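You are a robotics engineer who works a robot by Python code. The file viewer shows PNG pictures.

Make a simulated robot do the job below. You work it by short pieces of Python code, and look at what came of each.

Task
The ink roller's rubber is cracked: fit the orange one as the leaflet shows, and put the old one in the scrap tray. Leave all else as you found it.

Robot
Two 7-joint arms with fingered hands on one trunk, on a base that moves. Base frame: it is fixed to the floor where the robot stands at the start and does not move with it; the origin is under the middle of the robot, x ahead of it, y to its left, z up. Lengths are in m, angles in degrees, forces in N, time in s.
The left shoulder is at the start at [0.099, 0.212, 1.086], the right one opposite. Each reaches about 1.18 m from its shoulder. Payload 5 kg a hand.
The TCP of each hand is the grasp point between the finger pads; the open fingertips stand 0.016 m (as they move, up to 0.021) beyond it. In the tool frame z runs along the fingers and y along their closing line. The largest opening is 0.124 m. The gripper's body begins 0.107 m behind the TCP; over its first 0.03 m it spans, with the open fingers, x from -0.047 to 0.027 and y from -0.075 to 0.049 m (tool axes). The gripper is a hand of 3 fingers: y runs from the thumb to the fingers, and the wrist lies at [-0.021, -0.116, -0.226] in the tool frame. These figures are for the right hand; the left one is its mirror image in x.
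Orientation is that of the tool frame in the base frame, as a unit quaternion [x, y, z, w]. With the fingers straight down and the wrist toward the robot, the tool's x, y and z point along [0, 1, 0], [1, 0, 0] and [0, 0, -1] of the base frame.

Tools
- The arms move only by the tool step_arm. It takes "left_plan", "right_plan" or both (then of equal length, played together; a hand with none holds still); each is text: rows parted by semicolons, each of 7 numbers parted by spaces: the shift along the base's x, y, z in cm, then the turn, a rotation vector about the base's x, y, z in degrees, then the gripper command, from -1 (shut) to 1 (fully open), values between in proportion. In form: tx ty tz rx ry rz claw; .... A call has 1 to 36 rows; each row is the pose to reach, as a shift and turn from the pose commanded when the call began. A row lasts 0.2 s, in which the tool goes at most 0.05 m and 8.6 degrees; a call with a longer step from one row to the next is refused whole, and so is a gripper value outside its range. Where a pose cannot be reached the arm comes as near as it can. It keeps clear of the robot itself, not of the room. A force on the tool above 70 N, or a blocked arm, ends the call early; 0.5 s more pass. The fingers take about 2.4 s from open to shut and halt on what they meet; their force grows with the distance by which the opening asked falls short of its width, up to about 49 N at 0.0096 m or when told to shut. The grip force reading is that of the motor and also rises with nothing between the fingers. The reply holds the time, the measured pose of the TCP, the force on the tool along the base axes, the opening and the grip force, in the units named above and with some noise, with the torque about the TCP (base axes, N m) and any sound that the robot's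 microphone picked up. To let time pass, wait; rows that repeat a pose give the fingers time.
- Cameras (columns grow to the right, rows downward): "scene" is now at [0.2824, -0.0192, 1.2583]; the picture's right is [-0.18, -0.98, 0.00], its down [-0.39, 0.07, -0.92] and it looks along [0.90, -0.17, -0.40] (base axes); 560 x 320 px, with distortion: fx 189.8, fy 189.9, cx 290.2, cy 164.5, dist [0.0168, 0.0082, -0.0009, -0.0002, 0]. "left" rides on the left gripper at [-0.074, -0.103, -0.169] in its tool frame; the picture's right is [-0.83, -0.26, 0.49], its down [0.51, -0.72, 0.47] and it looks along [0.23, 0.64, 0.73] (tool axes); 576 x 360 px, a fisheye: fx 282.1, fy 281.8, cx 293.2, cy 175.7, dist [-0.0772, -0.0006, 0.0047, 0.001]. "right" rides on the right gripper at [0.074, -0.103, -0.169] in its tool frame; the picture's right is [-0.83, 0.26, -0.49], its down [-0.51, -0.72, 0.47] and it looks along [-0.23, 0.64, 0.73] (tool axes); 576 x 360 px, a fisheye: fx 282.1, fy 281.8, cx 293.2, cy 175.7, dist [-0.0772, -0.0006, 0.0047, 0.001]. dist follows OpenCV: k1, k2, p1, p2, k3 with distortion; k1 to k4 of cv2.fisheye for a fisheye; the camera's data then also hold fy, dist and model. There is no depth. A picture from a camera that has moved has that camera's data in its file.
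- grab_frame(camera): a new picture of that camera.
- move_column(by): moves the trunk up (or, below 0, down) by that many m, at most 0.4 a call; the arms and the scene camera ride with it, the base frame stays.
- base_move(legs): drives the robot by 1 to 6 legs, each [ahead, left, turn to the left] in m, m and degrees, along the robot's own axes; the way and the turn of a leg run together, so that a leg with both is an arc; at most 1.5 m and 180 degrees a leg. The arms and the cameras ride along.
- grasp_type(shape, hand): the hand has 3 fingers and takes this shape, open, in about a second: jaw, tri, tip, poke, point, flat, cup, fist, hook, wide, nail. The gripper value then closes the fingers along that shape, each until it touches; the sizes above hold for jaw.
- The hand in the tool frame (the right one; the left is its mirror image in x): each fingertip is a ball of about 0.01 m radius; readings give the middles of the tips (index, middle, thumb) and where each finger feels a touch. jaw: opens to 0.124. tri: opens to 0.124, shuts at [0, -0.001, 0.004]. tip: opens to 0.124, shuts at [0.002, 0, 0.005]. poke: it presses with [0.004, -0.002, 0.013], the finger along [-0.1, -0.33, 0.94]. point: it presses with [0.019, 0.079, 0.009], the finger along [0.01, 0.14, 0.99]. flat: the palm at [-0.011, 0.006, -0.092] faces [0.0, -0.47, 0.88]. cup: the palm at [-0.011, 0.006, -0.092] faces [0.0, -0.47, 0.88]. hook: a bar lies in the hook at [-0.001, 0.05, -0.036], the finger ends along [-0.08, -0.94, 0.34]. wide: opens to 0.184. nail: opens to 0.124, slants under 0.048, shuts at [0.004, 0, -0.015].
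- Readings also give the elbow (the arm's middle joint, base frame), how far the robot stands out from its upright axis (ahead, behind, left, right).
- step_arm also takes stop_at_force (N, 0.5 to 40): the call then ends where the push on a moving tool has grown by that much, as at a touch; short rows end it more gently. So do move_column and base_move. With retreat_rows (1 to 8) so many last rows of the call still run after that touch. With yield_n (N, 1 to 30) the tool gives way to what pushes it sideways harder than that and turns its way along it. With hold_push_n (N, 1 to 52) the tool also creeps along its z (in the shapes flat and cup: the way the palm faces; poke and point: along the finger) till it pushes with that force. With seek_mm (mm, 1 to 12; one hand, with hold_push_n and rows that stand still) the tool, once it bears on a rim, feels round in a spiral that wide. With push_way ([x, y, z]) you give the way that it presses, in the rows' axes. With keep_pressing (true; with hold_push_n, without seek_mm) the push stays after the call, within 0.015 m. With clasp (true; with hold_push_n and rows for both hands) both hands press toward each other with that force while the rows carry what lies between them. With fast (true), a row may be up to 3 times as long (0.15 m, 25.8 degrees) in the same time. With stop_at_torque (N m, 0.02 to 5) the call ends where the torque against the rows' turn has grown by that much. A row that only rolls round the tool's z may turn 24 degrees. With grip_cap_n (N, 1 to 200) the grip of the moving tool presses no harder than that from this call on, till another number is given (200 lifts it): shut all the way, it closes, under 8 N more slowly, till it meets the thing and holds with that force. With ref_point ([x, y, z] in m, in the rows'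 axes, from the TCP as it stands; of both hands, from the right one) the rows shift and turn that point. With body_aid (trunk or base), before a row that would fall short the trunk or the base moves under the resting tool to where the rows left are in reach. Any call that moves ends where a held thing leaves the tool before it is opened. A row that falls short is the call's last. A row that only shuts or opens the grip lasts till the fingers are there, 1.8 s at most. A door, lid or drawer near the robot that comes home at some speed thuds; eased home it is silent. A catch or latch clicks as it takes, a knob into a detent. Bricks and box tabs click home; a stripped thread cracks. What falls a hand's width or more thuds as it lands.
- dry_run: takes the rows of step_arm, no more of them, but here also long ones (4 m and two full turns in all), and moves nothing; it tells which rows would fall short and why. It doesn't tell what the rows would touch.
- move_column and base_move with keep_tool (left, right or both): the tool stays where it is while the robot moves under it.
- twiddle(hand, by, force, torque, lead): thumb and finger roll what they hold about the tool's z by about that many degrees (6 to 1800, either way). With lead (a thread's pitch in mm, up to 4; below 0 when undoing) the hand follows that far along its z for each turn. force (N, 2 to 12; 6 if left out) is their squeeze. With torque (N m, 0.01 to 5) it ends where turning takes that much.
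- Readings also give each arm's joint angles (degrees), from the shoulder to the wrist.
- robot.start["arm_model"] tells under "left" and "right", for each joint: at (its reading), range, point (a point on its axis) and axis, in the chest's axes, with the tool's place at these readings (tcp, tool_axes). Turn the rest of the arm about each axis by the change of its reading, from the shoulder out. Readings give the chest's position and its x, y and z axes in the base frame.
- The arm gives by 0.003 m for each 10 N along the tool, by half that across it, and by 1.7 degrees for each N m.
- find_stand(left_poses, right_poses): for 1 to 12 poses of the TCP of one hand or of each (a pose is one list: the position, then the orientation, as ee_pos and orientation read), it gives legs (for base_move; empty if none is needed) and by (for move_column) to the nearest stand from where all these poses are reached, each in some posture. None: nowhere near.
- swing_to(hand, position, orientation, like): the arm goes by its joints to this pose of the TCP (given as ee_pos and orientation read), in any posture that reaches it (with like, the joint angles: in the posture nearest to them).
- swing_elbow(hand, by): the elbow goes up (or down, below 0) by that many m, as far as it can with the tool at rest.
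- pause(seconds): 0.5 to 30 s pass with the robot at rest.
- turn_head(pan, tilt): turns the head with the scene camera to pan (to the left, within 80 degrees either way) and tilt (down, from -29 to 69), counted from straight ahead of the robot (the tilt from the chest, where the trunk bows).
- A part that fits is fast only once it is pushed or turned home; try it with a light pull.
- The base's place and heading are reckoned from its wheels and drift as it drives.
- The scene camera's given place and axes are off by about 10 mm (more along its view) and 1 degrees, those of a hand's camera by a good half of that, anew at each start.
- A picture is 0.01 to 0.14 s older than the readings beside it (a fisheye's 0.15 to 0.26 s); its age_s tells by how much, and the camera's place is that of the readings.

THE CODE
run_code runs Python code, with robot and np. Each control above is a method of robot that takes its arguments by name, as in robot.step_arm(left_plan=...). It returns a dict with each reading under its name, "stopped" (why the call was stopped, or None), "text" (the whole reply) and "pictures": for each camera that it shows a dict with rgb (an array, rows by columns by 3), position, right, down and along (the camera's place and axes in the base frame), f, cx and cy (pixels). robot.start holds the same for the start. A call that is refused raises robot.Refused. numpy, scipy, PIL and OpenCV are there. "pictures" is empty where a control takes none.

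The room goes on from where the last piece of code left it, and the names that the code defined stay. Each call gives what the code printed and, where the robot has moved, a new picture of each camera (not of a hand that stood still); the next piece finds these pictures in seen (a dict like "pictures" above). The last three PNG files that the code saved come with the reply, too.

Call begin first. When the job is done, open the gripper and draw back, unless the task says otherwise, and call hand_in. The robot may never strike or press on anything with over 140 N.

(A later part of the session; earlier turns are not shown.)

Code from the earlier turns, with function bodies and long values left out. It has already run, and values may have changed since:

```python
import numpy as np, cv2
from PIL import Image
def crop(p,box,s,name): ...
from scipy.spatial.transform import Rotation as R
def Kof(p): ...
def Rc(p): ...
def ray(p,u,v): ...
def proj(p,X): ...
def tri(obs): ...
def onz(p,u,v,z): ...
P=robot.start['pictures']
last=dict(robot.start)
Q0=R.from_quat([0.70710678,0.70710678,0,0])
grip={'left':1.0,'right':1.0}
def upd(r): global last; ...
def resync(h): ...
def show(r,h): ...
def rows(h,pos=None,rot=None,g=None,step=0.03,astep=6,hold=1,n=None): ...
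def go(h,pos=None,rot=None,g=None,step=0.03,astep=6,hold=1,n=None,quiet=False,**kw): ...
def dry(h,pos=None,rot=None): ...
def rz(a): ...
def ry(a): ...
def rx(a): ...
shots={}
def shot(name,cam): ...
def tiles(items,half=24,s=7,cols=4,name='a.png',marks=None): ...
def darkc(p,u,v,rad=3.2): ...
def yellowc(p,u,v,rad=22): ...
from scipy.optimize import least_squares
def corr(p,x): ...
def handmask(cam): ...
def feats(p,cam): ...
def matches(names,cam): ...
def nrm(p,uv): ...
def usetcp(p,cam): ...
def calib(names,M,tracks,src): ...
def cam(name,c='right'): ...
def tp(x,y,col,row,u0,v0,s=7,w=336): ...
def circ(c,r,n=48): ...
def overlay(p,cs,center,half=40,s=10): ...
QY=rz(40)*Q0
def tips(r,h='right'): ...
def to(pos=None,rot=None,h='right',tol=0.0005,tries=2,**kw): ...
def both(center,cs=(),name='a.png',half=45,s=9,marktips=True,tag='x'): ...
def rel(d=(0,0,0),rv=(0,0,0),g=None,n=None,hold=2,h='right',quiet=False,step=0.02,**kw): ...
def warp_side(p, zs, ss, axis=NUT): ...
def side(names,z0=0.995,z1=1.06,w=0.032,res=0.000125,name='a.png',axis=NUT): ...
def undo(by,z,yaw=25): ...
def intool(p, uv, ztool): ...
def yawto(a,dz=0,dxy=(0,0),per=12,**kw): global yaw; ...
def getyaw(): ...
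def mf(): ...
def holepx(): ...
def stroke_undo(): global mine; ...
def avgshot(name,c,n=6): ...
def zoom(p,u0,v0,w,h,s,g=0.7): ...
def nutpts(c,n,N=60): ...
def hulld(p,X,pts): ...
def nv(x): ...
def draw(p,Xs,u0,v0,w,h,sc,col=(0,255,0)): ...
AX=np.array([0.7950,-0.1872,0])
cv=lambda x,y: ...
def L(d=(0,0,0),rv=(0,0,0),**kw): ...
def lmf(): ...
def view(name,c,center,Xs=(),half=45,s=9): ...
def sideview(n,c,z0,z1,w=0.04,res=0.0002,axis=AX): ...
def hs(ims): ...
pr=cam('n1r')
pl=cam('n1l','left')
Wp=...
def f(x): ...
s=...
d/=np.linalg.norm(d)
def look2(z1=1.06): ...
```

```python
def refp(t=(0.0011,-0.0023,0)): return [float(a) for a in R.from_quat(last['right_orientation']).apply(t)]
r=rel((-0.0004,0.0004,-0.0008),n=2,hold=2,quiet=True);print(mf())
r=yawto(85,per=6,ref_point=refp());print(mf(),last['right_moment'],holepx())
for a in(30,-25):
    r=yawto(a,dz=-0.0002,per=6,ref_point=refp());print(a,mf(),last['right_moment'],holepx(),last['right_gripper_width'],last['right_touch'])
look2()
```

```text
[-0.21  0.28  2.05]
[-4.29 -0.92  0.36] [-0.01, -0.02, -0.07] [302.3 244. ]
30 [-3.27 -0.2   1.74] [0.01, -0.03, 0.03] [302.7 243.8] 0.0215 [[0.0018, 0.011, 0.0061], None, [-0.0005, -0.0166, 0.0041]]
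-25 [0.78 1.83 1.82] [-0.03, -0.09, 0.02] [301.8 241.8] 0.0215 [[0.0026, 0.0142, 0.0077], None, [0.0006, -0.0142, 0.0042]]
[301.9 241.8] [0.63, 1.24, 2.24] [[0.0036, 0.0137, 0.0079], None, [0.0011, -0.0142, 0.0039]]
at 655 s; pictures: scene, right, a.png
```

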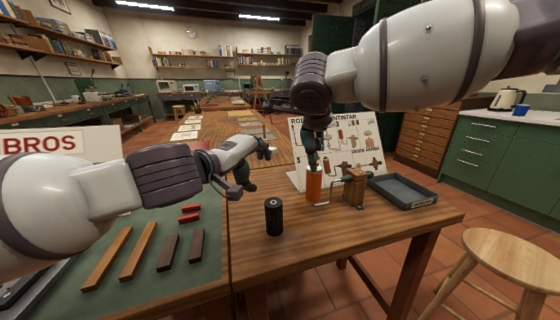

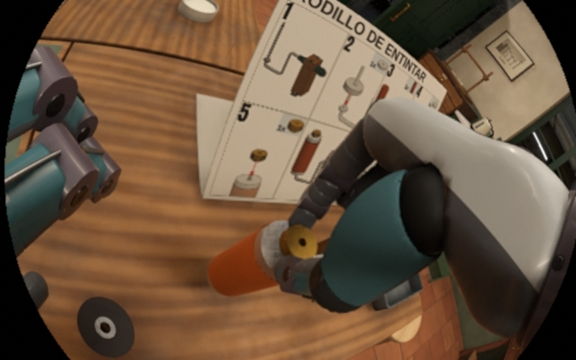

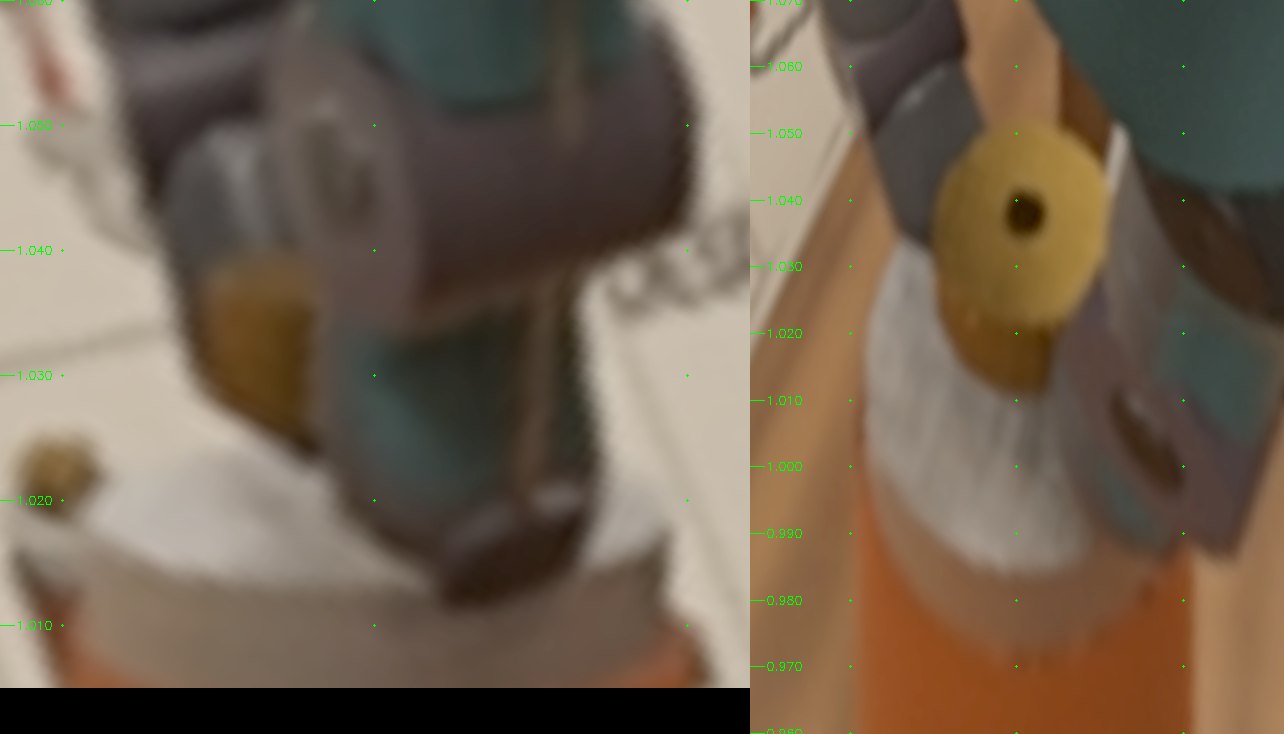

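```python
r=rel((0,0,0.001),n=1,hold=2,quiet=True);print(mf())
r=rel(g=-0.35,hold=3)
r=L((-0.012,0.02,0),hold=0,quiet=True)
resync('right');pos=np.array(last['right_ee_pos']);r=go('right',[0.7965,-0.1862,1.0395],QY,astep=5,hold=3);resync('right');yaw=40
look2();shots['s1']=shots['n1l'];side(['l3','t5left','s1'],name='b.png')
```

```text
[-0.11  0.06 -1.83]
t 658.8 stop None pos [0.796, -0.1875, 1.0372] q [0.841, 0.539, -0.023, 0.044] F [-0.1, -0.1, -0.2] M [0.0, -0.01, 0.0] w 0.0397 gf 0.1 J [-14.3, 141.3, 60.4, 106.2, 77.4, -80.8, 87.1]
t 663.0 stop None pos [0.7994, -0.1873, 1.0384] q [0.424, 0.906, 0.002, 0.002] F [-1.4, 0.8, 0.1] M [-0.01, 0.02, -0.02] w 0.0397 gf 0.0 J [-24.1, 128.3, 72.0, 99.3, 104.6, -55.7, 6.5]
[298.4 243.4] [-0.18, -0.22, 0.38] None
at 664 s; pictures: scene, right, left, a.png, b.png
```

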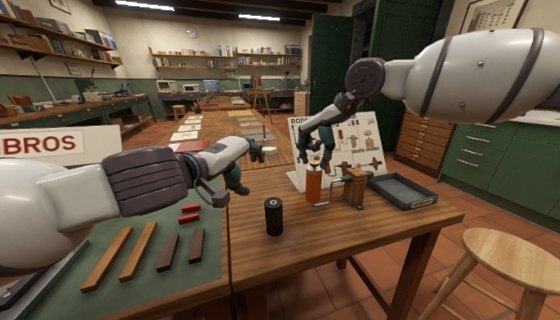

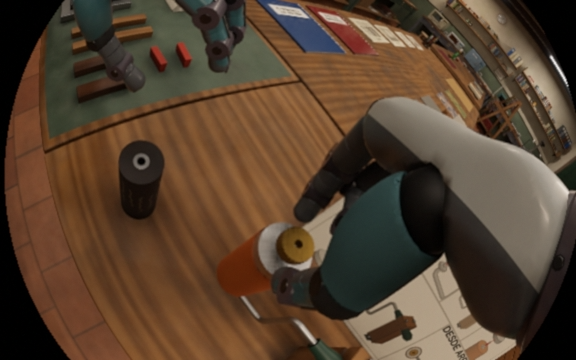

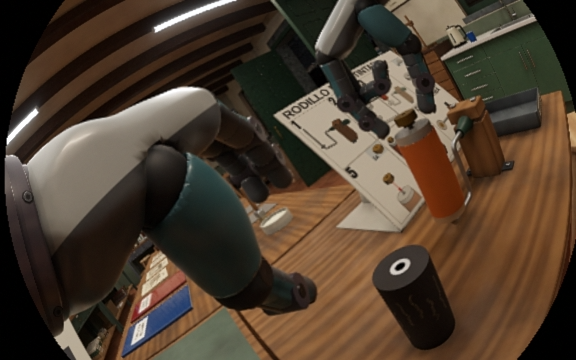

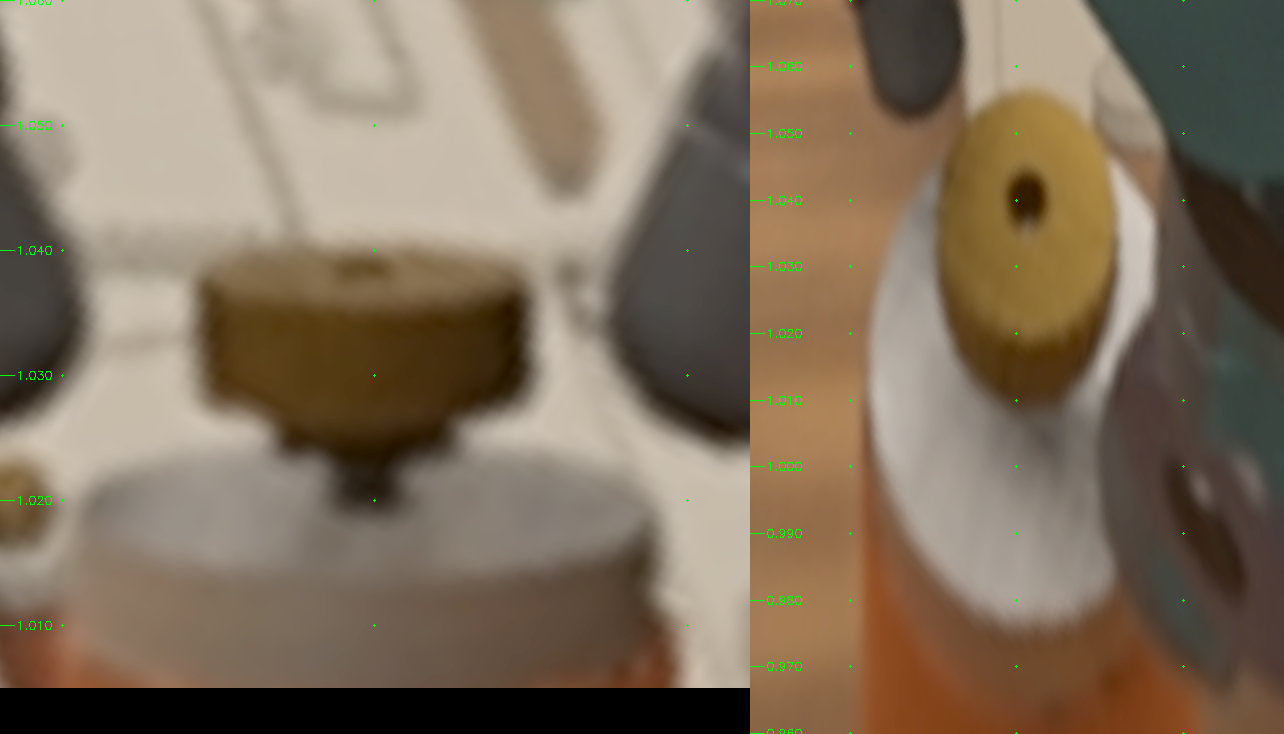

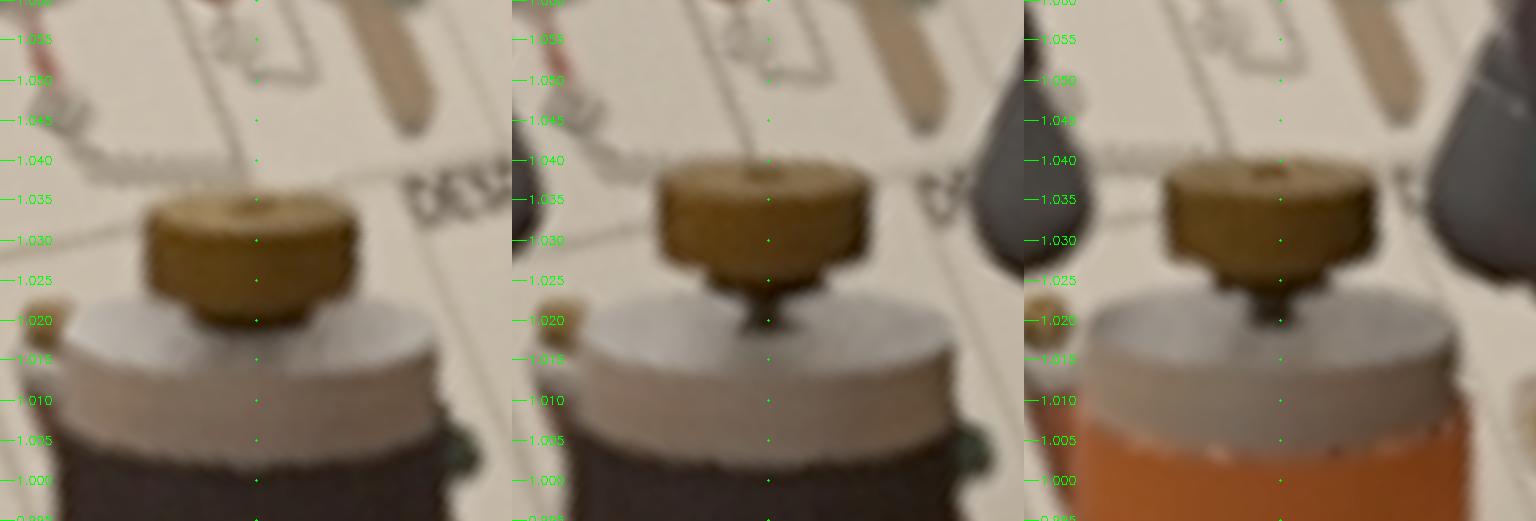

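```python
r=upd(robot.pause(seconds=.5));show(r,'right');print(grip,yaw,getyaw())
screwed=110
def centre(ztool=0.0008,gain=0.7):
    upd(robot.pause(seconds=.5));p=shot('s','right');uv=holepx()
    t=intool(p,uv,ztool)-np.array([0.0003,-0.001,ztool]);d=R.from_quat(last['right_orientation']).apply(t);d[2]=0
    if 0.0007<np.linalg.norm(d)<0.005: rel(d*gain,n=1,hold=2,quiet=True)
    return uv,d
def stroke_in(cap=8,tq=0.2,dz=-0.00025):
    global screwed
    yawto(80,per=10,hold=2);uv,d=centre()
    rel(g=-1,hold=3,grip_cap_n=cap,quiet=True);f0=mf();m0=last['right_moment'][2];w=last['right_gripper_width']
    r=yawto(-10,dz=dz,per=8,hold=1,stop_at_torque=tq,ref_point=refp((0.0008,-0.0012,0)));screwed+=80-yaw
    f1=mf();print(round(screwed),'px',uv,'d',np.round(d[:2]*1e3,1),'F0',f0,'F1',f1,'Mz',m0,last['right_moment'][2],'w',w,last['right_gripper_width'],'z',last['right_ee_pos'][2],r.get('sound'))
    st=r['stopped'];rel(g=-0.35,hold=2,quiet=True);return st
for i in range(4):
    if stroke_in(): break
yawto(40,per=10,hold=3);upd(robot.pause(seconds=.5));avgshot('s2','left',4);side(['l3','s1','s2'],name='b.png')
```

```text
t 664.0 stop None pos [0.7994, -0.1872, 1.0384] q [0.425, 0.905, 0.002, 0.002] F [0.2, -0.5, 0.6] M [-0.03, 0.0, 0.0] w 0.0397 gf 0.1 J [-24.1, 128.3, 72.0, 99.3, 104.6, -55.7, 6.6]
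{'left': 0.2, 'right': -0.35} 40 39.68954796001407
200 px [297.8 241.4] d [-1.2  1. ] F0 [0.32 1.15 0.11] F1 [-0.3   1.09  0.34] Mz -0.02 0.0 w 0.0192 0.0184 z 1.0397 None
290 px [299.  241.4] d [-0.2  1.3] F0 [0.37 1.49 0.12] F1 [0.27 1.58 0.28] Mz 0.02 0.02 w 0.0186 0.0188 z 1.0368 None
380 px [298.3 239.6] d [-1.   2.5] F0 [2.23 3.28 0.19] F1 [ 1.03 -0.15  0.58] Mz -0.01 0.03 w 0.02 0.0203 z 1.0375 None
470 px [300.4 238.8] d [0.7 3.7] F0 [0.53 1.01 0.1 ] F1 [2.28 2.92 0.07] Mz 0.0 -0.01 w 0.0216 0.0219 z 1.0377 None
at 712 s; pictures: scene, b.png
```

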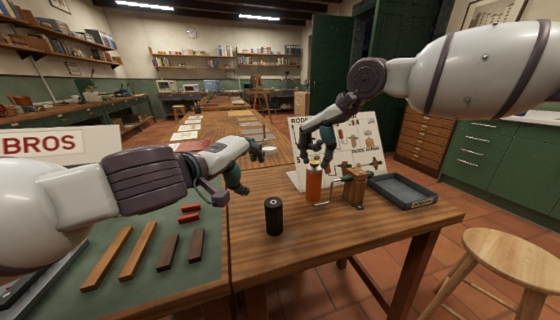

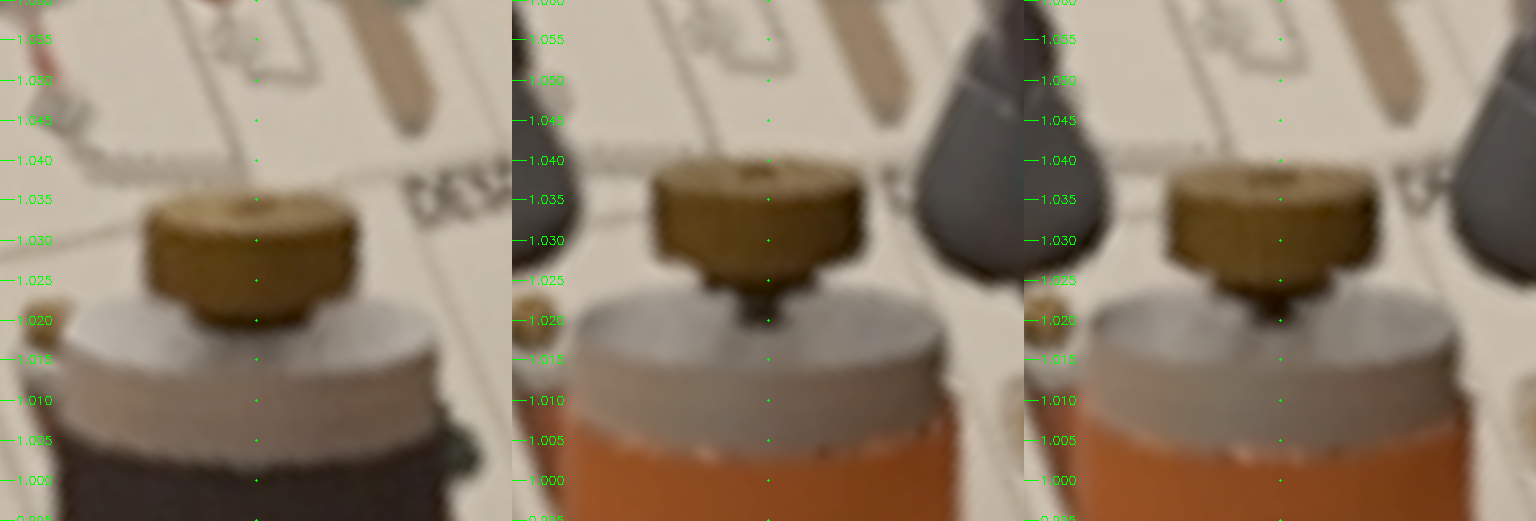

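```python
RP=(0.0006,-0.001,0)
def stroke_in(cap=8,tq=0.2,dz=-0.00025,zt=0.0008):
    global screwed
    yawto(80,per=8,hold=2,ref_point=refp(RP));uv,d=centre(zt,gain=0.85)
    rel(g=-1,hold=3,grip_cap_n=cap,quiet=True);f0=mf();m0=last['right_moment'][2];w=last['right_gripper_width']
    r=yawto(-10,dz=dz,per=8,hold=1,stop_at_torque=tq,ref_point=refp(RP));screwed+=80-yaw
    snd={k:v for k,v in r.items() if 'sound' in k or 'hear' in k}
    f1=mf();print(round(screwed),'px',uv,'d',np.round(d[:2]*1e3,1),'F0',f0,'F1',f1,'Mz',m0,last['right_moment'][2],'w',w,last['right_gripper_width'],'z',last['right_ee_pos'][2],snd)
    st=r['stopped'];rel(g=-0.35,hold=2,quiet=True);return st
centre(gain=0.9)
for i in range(8):
    if stroke_in(): break
yawto(40,per=8,hold=3,ref_point=refp(RP));upd(robot.pause(seconds=.5));avgshot('s3','left',4);side(['l3','s2','s3'],name='b.png')
```

```text
560 px [299.7 244.2] d [ 0.6 -0.7] F0 [-0.52  0.9   0.02] F1 [2.64 1.7  0.27] Mz 0.03 0.01 w 0.0194 0.0192 z 1.038 {}
650 px [298.3 242. ] d [-0.7  0.7] F0 [0.01 0.35 0.63] F1 [3.87 2.45 0.01] Mz 0.01 -0.01 w 0.0195 0.0192 z 1.0394 {}
740 px [299.7 243.4] d [ 0.5 -0. ] F0 [-0.25  0.22 -0.13] F1 [ 3.53  2.84 -0.03] Mz 0.03 0.01 w 0.022 0.0221 z 1.0372 {}
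830 px [298.9 243.8] d [-0.1 -0.5] F0 [ 0.14 -0.61 -0.22] F1 [ 2.79 -0.35  0.44] Mz 0.02 0.04 w 0.0195 0.019 z 1.038 {}
920 px [299.7 244.3] d [ 0.6 -0.7] F0 [-0.35 -1.   -0.24] F1 [-0.81  0.68  0.06] Mz -0.03 0.05 w 0.0224 0.022 z 1.0378 {}
1010 px [298.8 242.5] d [-0.3  0.4] F0 [-0.19 -0.24 -0.25] F1 [ 0.28  1.32 -0.29] Mz 0.01 0.04 w 0.0203 0.0198 z 1.0369 {}
1100 px [298.9 242.5] d [-0.2  0.5] F0 [ 0.49 -0.67  0.25] F1 [ 0.27  0.17 -0.01] Mz -0.03 0.04 w 0.0183 0.0204 z 1.0355 {}
1190 px [297.7 243.1] d [-1.1 -0.3] F0 [-0.42  2.21  0.07] F1 [2.47 3.58 1.33] Mz 0.0 0.03 w 0.0194 0.0192 z 1.0367 {}
at 813 s; pictures: scene, b.png
```

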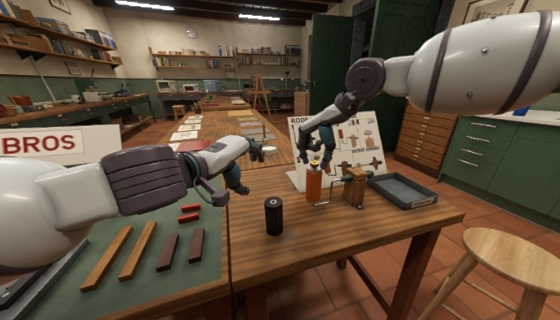

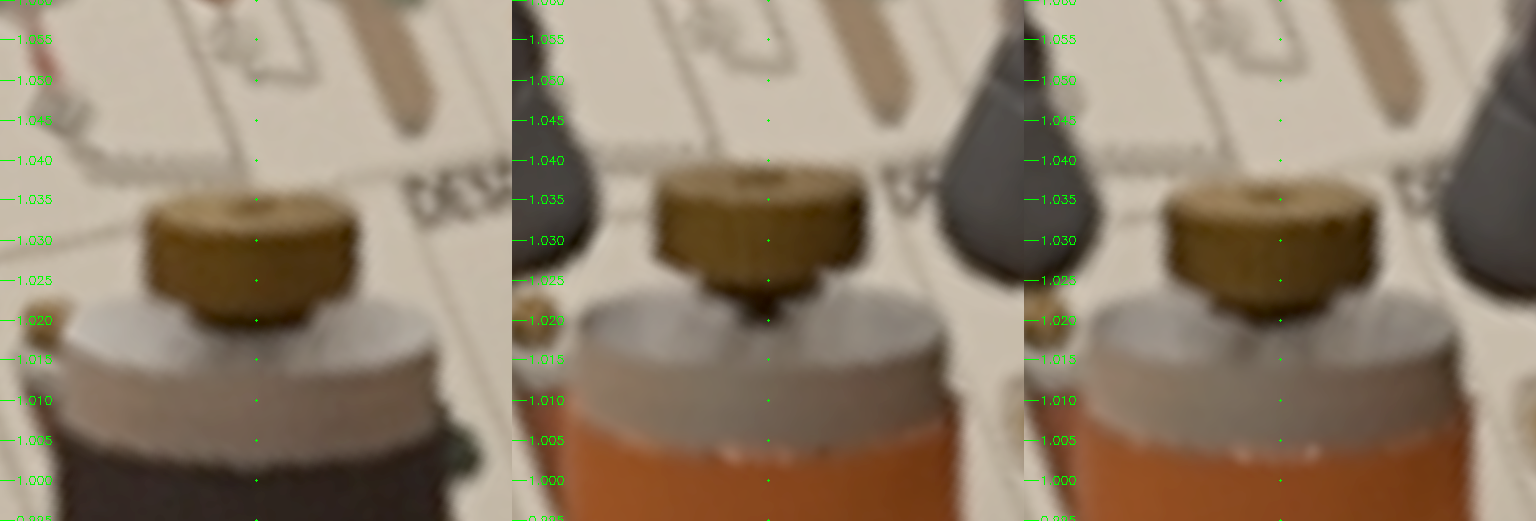

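```python
for i in range(6):
    st=stroke_in(cap=12,tq=0.15,dz=-0.00005,zt=0.0015)
    if st: break
yawto(40,per=8,hold=3,ref_point=refp(RP));upd(robot.pause(seconds=.5));avgshot('s4','left',4);side(['l3','s3','s4'],name='b.png')
```

```text
1280 px [300.6 242.5] d [1.6 1.2] F0 [0.1  0.56 0.46] F1 [ 0.28 -1.02 -0.23] Mz 0.02 0.01 w 0.0228 0.0217 z 1.0364 {}
1370 px [299.5 243.4] d [0.7 0.2] F0 [-0.31 -0.48  0.16] F1 [-1.15 -1.89  0.05] Mz -0.04 0.0 w 0.0206 0.0212 z 1.0369 {}
1460 px [297.7 244.1] d [-0.7 -0.7] F0 [-0.3   0.05  0.19] F1 [ 1.39  1.39 -0.11] Mz 0.0 0.18 w 0.0214 0.0207 z 1.0377 {}
STOP stopped in row 9 (right hand): the torque grew by the amount asked; the commanded pose is now the measured one
1518 px [299.6 243.1] d [0.8 0.5] F0 [-0.62  1.44 -0.13] F1 [ 0.98 -0.52  0.02] Mz 0.07 0.22 w 0.0212 0.0207 z 1.0372 {}
at 862 s; pictures: scene, b.png
```

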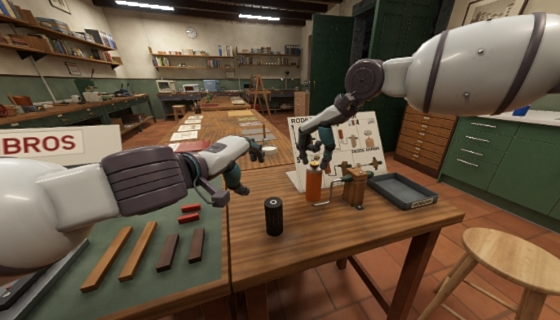

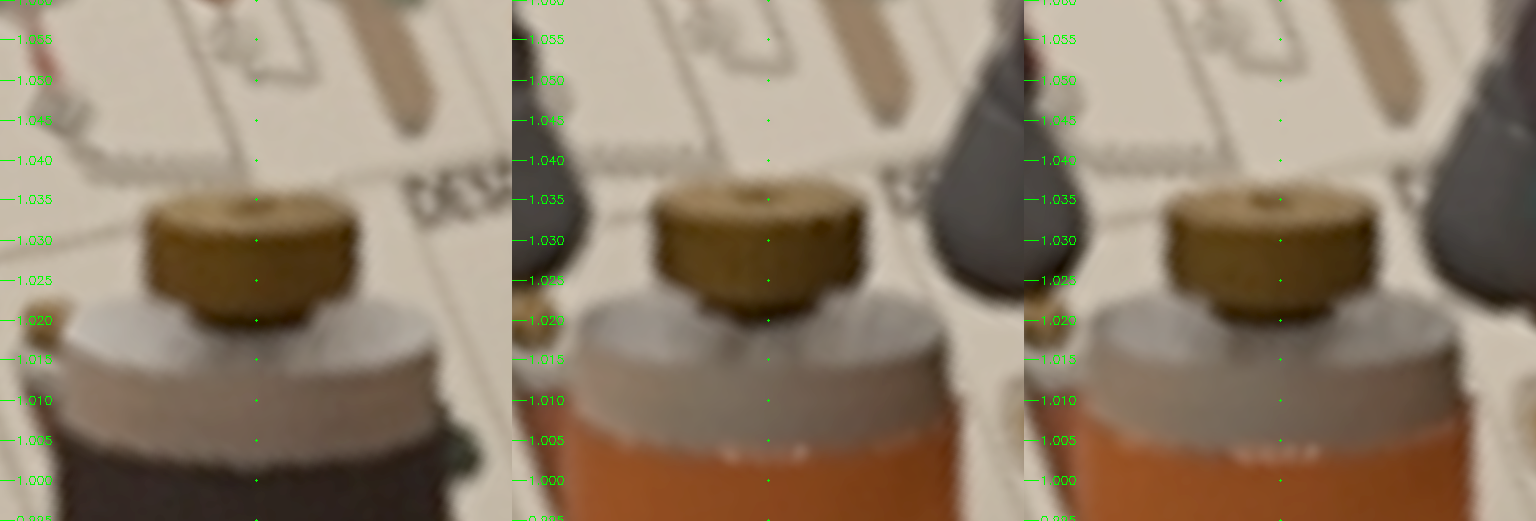

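```python
print(centre(0.0015,0.85))
rel(g=-1,hold=4,grip_cap_n=14,quiet=True);print(mf(),last['right_moment'])
for i in range(4):
    r=yawto(yaw-5,per=2.5,hold=3,ref_point=refp(RP));mz=np.mean([upd(robot.pause(seconds=.5))['right_moment'][2] for _ in range(3)]);print(round(yaw),round(mz,3),last['right_mean force'],[l for l in r['text'].split('\n') if 'sound' in l or 'heard' in l])
    if mz>0.22: break
r=yawto(yaw+4,per=4,hold=2,ref_point=refp(RP));print(last['right_moment'])
r=rel((0,0,0.0025),n=3,hold=2,quiet=True);print('pull',mf())
r=rel((0,0,-0.002),n=2,hold=1,quiet=True)
r=rel(g=-0.25,hold=3,quiet=True)
r=rel((0,0,0.06),step=0.012,hold=2)
upd(robot.pause(seconds=.5));avgshot('s5','left',5);p=avgshot('s5r','right',3)
Image.fromarray(hs([sideview('l3','left',0.87,1.05),sideview('s5','left',0.87,1.05),zoom(p,200,205,110,110,8)])).save('a.png')
```

```text
(array([297.2, 243.5]), array([-0.0011,  0.0004,  0.    ]))
[0.44 0.32 0.34] [0.04, -0.06, -0.01]
35 0.033 [-0.36, 0.47, -0.13] []
30 0.173 [-0.2, 0.54, -0.13] []
25 0.203 [0.52, 0.72, -1.62] []
20 0.28 [1.94, -0.31, -0.16] []
[0.04, -0.06, 0.23]
pull [ 2.59 -0.52 -1.77]
t 882.9 stop None pos [0.7973, -0.1869, 1.0969] q [0.546, 0.838, 0.004, -0.003] F [0.0, 0.5, -0.5] M [0.03, -0.02, -0.01] w 0.0467 gf 0.1 J [-8.7, 133.1, 58.0, 99.9, 104.5, -54.1, 25.4]
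at 883 s; pictures: scene, right, a.png
```

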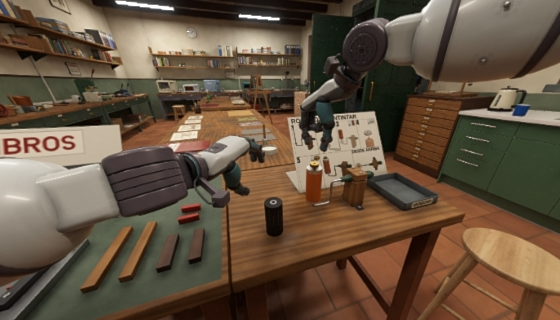

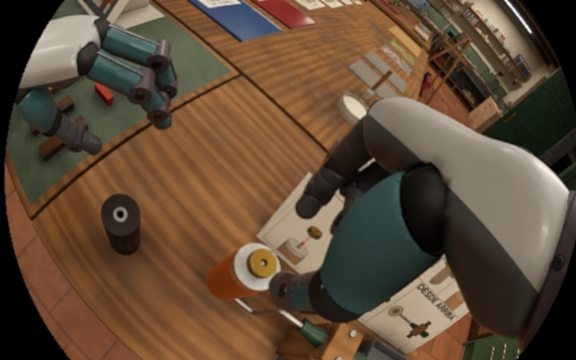

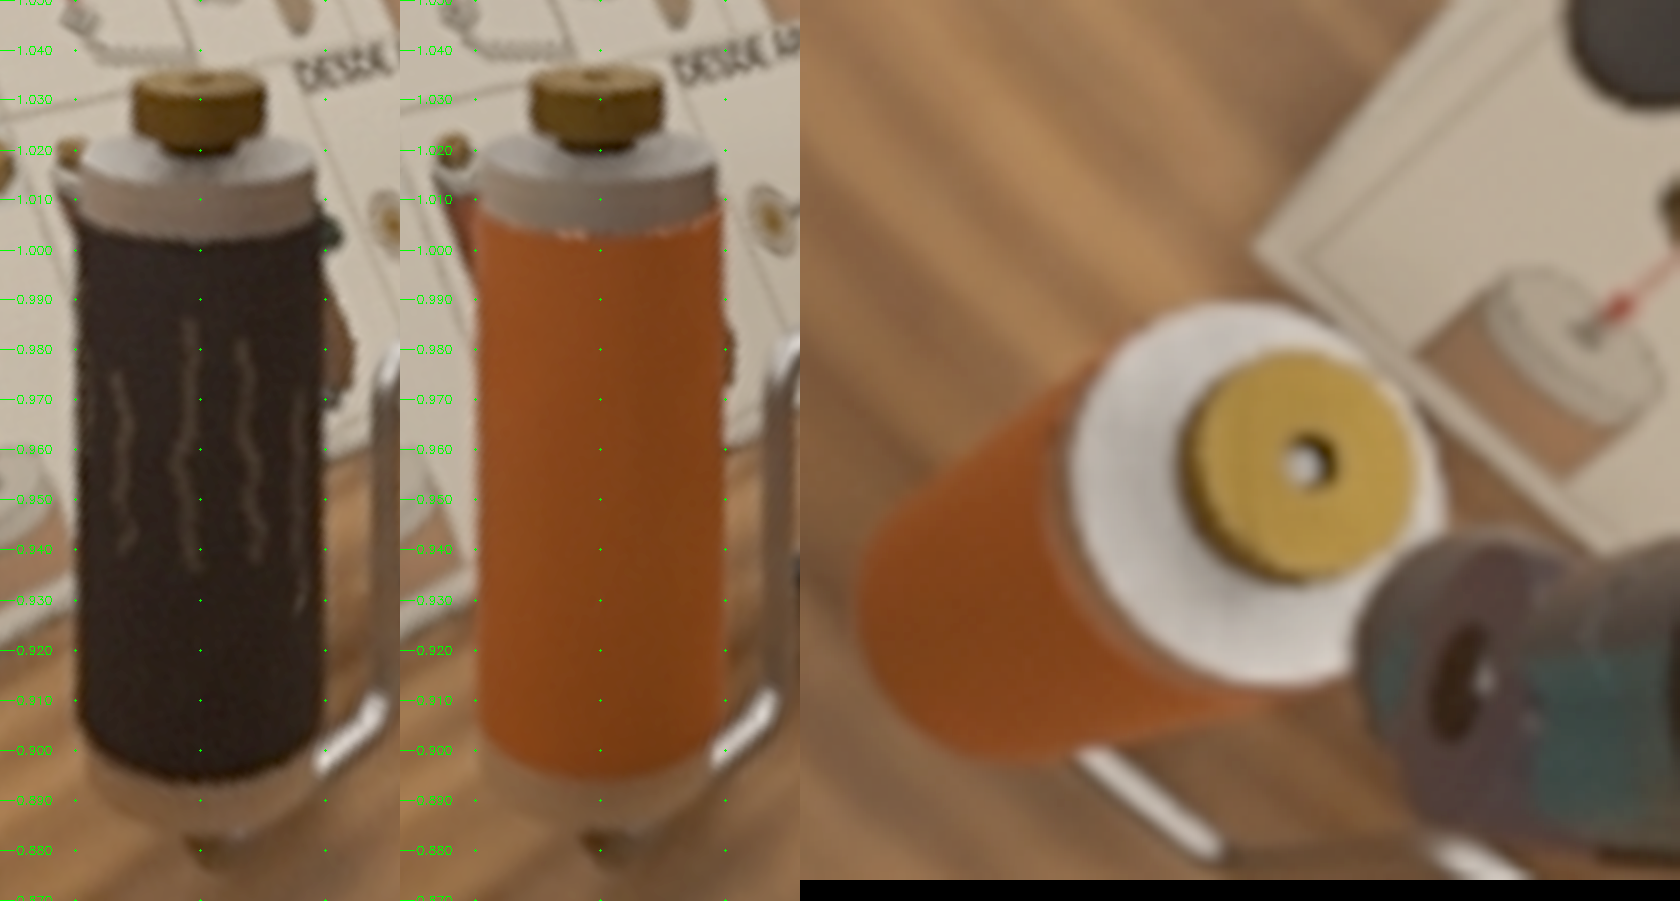

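```python
resync('left');r=go('left',[0.69,0.16,1.15],rz(-15)*ry(-15)*Q0,step=0.015,astep=4,hold=0,g=1.0);resync('left');print(r['left_elbow'])
r=rel((0,0,0.02),hold=0,quiet=True)
r=upd(robot.grasp_type(shape='tri',hand='right'));grip['right']=1.0
resync('right');QT=rz(25)*Q0
dry('right',[0.728,-0.05,0.935],QT);dry('right',[0.83,-0.56,0.94],rz(10)*Q0)
r=go('right',[0.728,-0.05,1.10],QT,step=0.015,hold=0,g=0.3);resync('right')
r=rel((0,0,-0.085),step=0.015,hold=3)
upd(robot.pause(seconds=.5));avgshot('d1','right',3);pc=cam('d1');OLDT=np.array([0.7274,-0.0511,0.959])
uv=darkc(pc,*proj(pc,OLDT)[0],3.5);print(uv,onz(pc,*uv,0.959))
Image.fromarray(view('d1','right',OLDT,[circ(OLDT,.025),circ(OLDT,.004,12)],55,8)).save('a.png')
```

```text
t 886.8 stop None pos [0.6894, 0.1585, 1.1488] q [0.786, 0.604, 0.08, 0.107] F [-0.1, 0.8, 0.1] M [0.03, 0.0, -0.01] w 0.1208 gf 0.1 J [145.8, 58.7, -75.7, 123.2, 74.5, -76.9, 53.1]
[0.3613, 0.6005, 1.1776]
every row is in reach
right fingertips at the last pose, as now bent (base frame): [[0.784, -0.011, 0.928], [0.795, -0.032, 0.928], [0.66, -0.082, 0.931]]
every row is in reach
right fingertips at the last pose, as now bent (base frame): [[0.895, -0.538, 0.933], [0.901, -0.561, 0.933], [0.756, -0.574, 0.936]]
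t 891.7 stop None pos [0.726, -0.053, 1.0971] q [0.54, 0.842, 0.0, 0.001] F [-1.8, -0.2, 0.3] M [0.0, 0.02, -0.03] w 0.0805 gf 0.0 J [-4.9, 142.0, 59.7, 109.5, 100.6, -53.1, 44.0]
t 893.5 stop None pos [0.7233, -0.0513, 1.0135] q [0.54, 0.842, 0.0, 0.001] F [-0.7, 0.0, 0.1] M [-0.02, -0.03, -0.01] w 0.0805 gf 0.0 J [-11.2, 140.7, 58.8, 114.6, 89.3, -49.8, 52.0]
(np.float64(271.7518022657054), np.float64(255.83007209062822)) [ 0.7292 -0.0525  0.959 ]
at 894 s; pictures: scene, right, left, a.png
```

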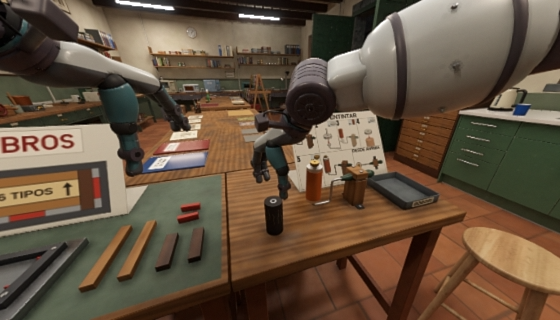

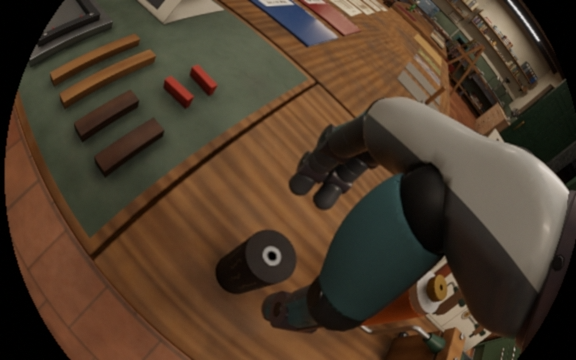

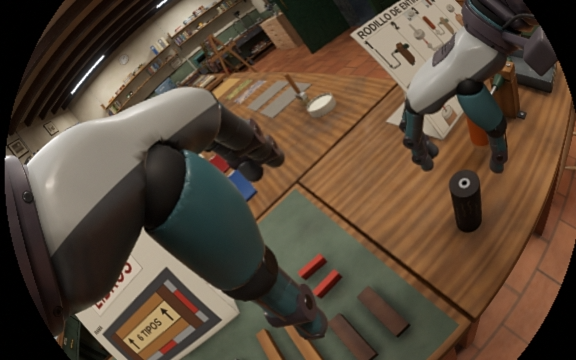

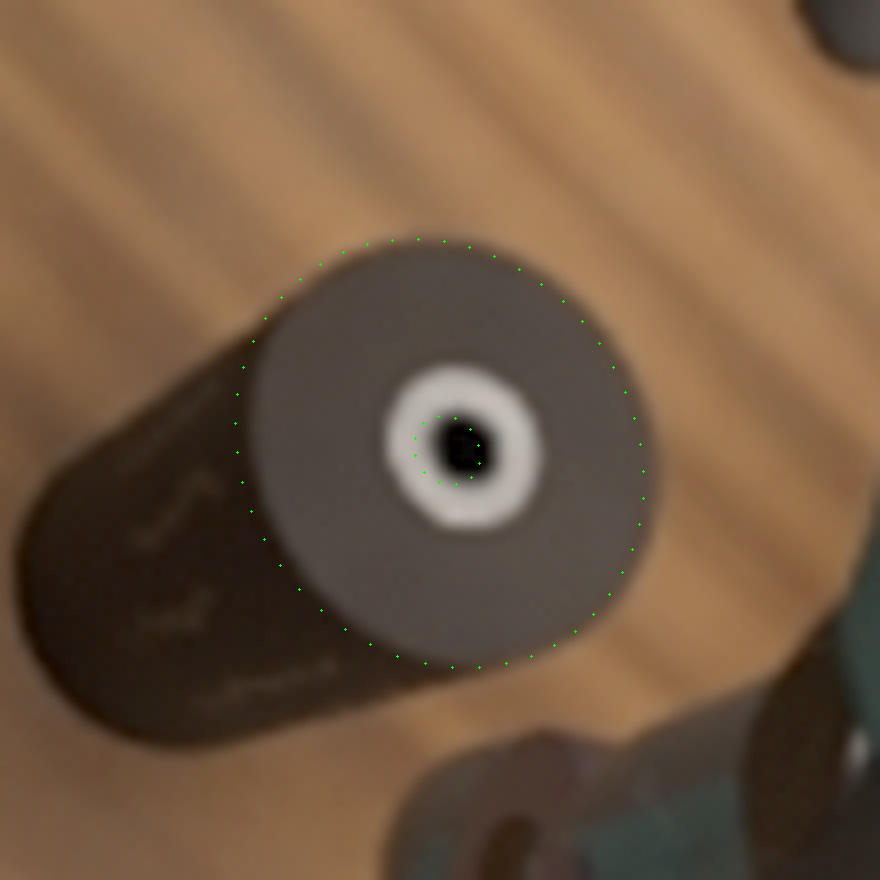

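```python
r=rel((0.0052,-0.0005,-0.035),step=0.012,hold=0,quiet=True)
r=rel((0,0,-0.0435),step=0.008,hold=2,stop_at_force=4)
r=rel(g=-0.1,hold=1,quiet=True)
r=rel(g=-1,hold=10,grip_cap_n=16);print(r.get('right_touch'),mf())
r=rel((0,0,0.02),n=5,hold=2);F=mf();print(F,last['right_gripper_width'])
assert F[2]<-1.2 and last['right_gripper_width']>0.03
r=rel((0,0,0.175),step=0.02,hold=0,quiet=True)
resync('right');r=go('right',[0.72,-0.33,1.13],rz(15)*Q0,step=0.018,hold=0,quiet=True)
resync('right');r=go('right',[0.825,-0.555,1.10],rz(10)*Q0,step=0.018,hold=3);resync('right')
upd(robot.pause(seconds=.5));avgshot('d2','right',3);pc=cam('d2')
Image.fromarray(draw(pc,[circ([0.825,-0.555,0.864],.025)],0,60,400,300,3)).save('a.png')
```

```text
t 897.5 stop None pos [0.7294, -0.0528, 0.9349] q [0.54, 0.842, 0.0, 0.001] F [0.0, -0.1, -0.2] M [-0.02, 0.0, 0.01] w 0.0805 gf 0.1 J [-19.1, 140.1, 58.9, 116.3, 78.2, -48.2, 58.1]
t 901.9 stop None pos [0.7295, -0.0528, 0.9348] q [0.54, 0.842, -0.001, 0.0] F [-0.3, -0.2, -0.1] M [-0.02, 0.04, 0.0] w 0.0371 gf 16.0 J [-19.1, 140.1, 58.9, 116.3, 78.2, -48.2, 58.0]
[[0.0091, 0.019, 0.0051], [-0.0102, 0.0183, 0.0053], [-0.0013, -0.0264, 0.0043]] [-0.21  0.55  0.35]
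t 903.9 stop None pos [0.7302, -0.0513, 0.9542] q [0.54, 0.842, 0.0, 0.001] F [0.4, 0.0, -2.6] M [0.04, 0.0, 0.0] w 0.0371 gf 16.4 J [-18.1, 139.9, 60.1, 115.9, 80.5, -49.4, 56.4]
[ 0.29 -0.23 -2.81] 0.0371
t 914.2 stop None pos [0.8244, -0.5552, 1.1008] q [0.642, 0.767, 0.004, 0.001] F [-0.4, 0.0, -2.1] M [0.03, 0.04, 0.03] w 0.0373 gf 15.8 J [-12.6, 114.7, 62.3, 77.3, 104.0, -65.9, -0.6]
at 915 s; pictures: scene, right, a.png
```

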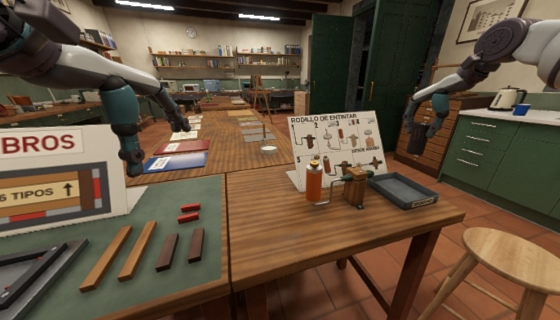

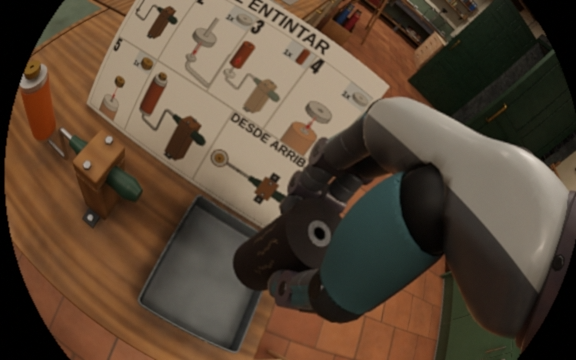

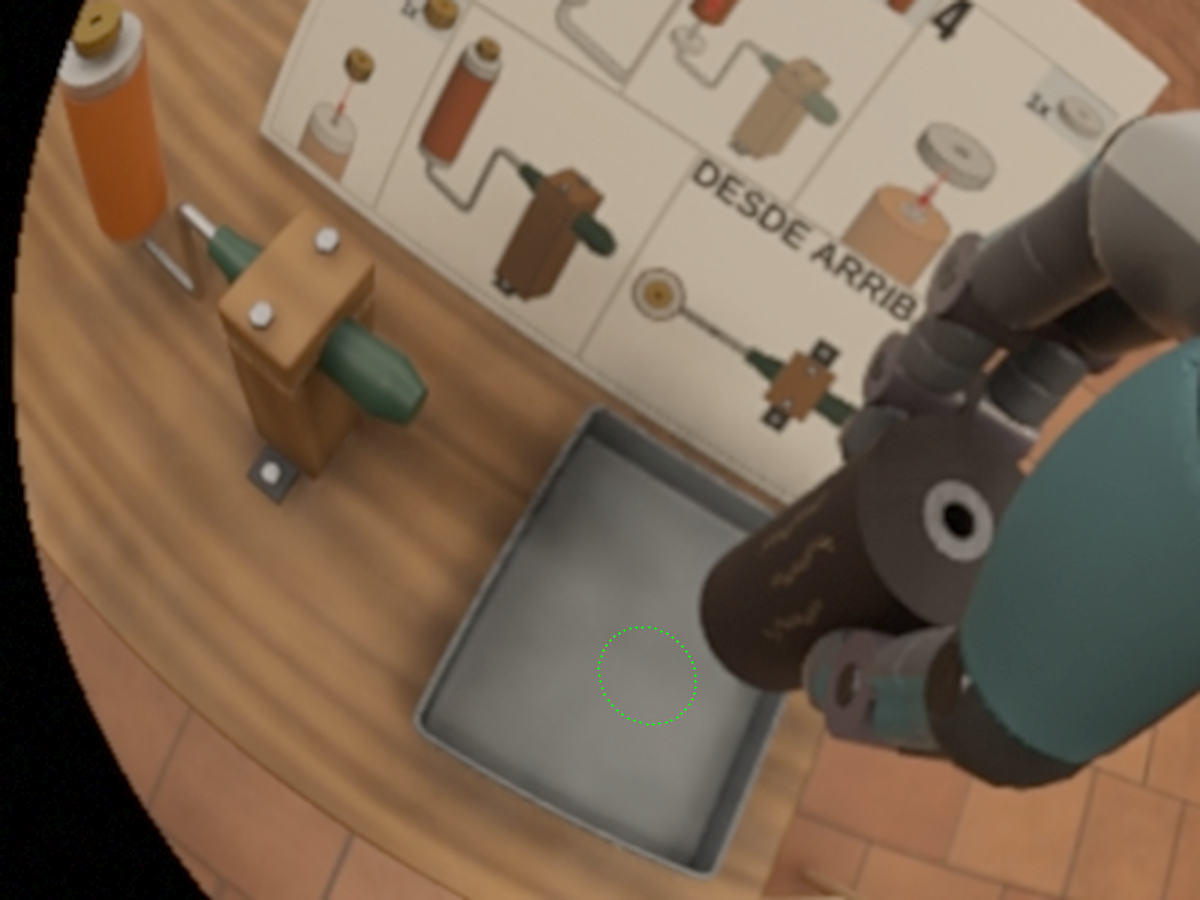

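```python
c=[onz(pc,x/3,60+y/3,0.887) for x,y in[(418,720),(597,408),(708,878)]];print(c);TC=(c[1]+c[2])/2;print(TC)
pos=np.array(last['right_ee_pos'])
r=rel((TC[0]-0.005-pos[0],TC[1]-pos[1],0.99-pos[2]),step=0.015,hold=0)
r=rel((0,0,-0.035),step=0.008,hold=2,stop_at_force=4);print(mf())
if not r['stopped']:
    r=rel((0,0,-0.025),n=25,hold=1,stop_at_force=3.5);print(mf(),last['right_moment'])
```

```text
[array([ 0.7314, -0.4798,  0.887 ]), array([ 0.9148, -0.4568,  0.887 ]), array([ 0.7469, -0.626 ,  0.887 ])]
[ 0.8309 -0.5414  0.887 ]
t 916.9 stop None pos [0.8286, -0.5416, 0.9915] q [0.641, 0.767, 0.003, 0.002] F [0.5, 0.5, -2.6] M [-0.01, 0.01, 0.0] w 0.0369 gf 16.3 J [-17.8, 111.7, 58.8, 84.0, 100.4, -56.2, 2.9]
t 918.8 stop None pos [0.8262, -0.5417, 0.9551] q [0.642, 0.767, 0.004, 0.001] F [-0.8, 0.0, -2.6] M [-0.02, 0.01, 0.02] w 0.0369 gf 16.0 J [-19.5, 110.8, 57.2, 85.5, 99.3, -52.8, 3.5]
[ 0.12  0.18 -2.32]
t 923.4 stop stopped in row 18 (right hand): the force on the tool changed by as much as was asked; the commanded pose now lies on the row's line, as far along as the tool got pos [0.8281, -0.5426, 0.9392] q [0.642, 0.767, 0.003, 0.002] F [0.0, -0.4, -2.0] M [-0.05, -0.01, 0.0] w 0.0381 gf 16.3 J [-20.4, 110.8, 56.5, 85.6, 99.2, -51.3, 3.5]
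[-0.09  0.26 -1.41] [-0.04, 0.02, 0.0]
at 924 s; pictures: scene, right
```

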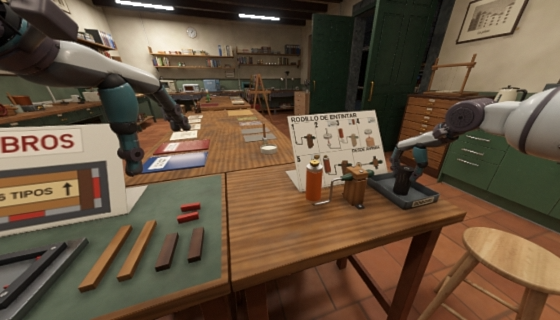

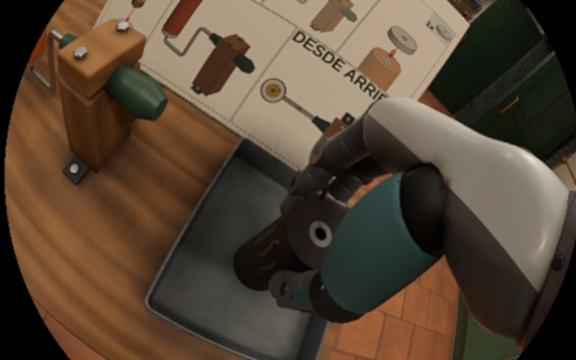

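```python
r=rel((0,0,-0.001),n=2,hold=2,quiet=True);print(mf())
r=rel(g=-0.1,hold=3,quiet=True);r=rel(g=0.4,hold=2,quiet=True)
r=rel((0,0,0.10),step=0.012,hold=0,quiet=True)
resync('right');r=go('right',[0.64,-0.58,1.08],rz(5)*ry(-12)*Q0,step=0.015,hold=2,g=1.0);resync('right')
upd(robot.pause(seconds=2));p=avgshot('f1','right',4)
resync('right');r=go('right',[0.60,-0.40,1.15],Q0,step=0.015,hold=2);resync('right')
upd(robot.pause(seconds=2));avgshot('f2','right',4);ps=avgshot('f3','scene',4)
Image.fromarray(zoom(p,20,0,360,260,4)).save('a.png')
Image.fromarray(np.vstack([zoom(P['scene'],0,100,480,210,3),zoom(ps,0,100,480,210,3)])).save('b.png')
```

```text
[ 1.36  0.32 -0.17]
t 934.3 stop None pos [0.6401, -0.5788, 1.0774] q [0.672, 0.733, 0.076, 0.072] F [0.0, 0.6, 0.1] M [0.03, -0.01, 0.01] w 0.123 gf 0.2 J [4.7, 84.2, 61.8, 109.8, 86.3, -71.3, 10.7]
t 940.0 stop None pos [0.6005, -0.3993, 1.1496] q [0.708, 0.706, -0.001, -0.002] F [0.9, 0.0, -0.2] M [-0.06, -0.01, 0.0] w 0.123 gf 0.0 J [5.0, 101.5, 67.8, 118.7, 93.2, -87.0, 39.5]
at 942 s; pictures: scene, right, a.png, b.png
```

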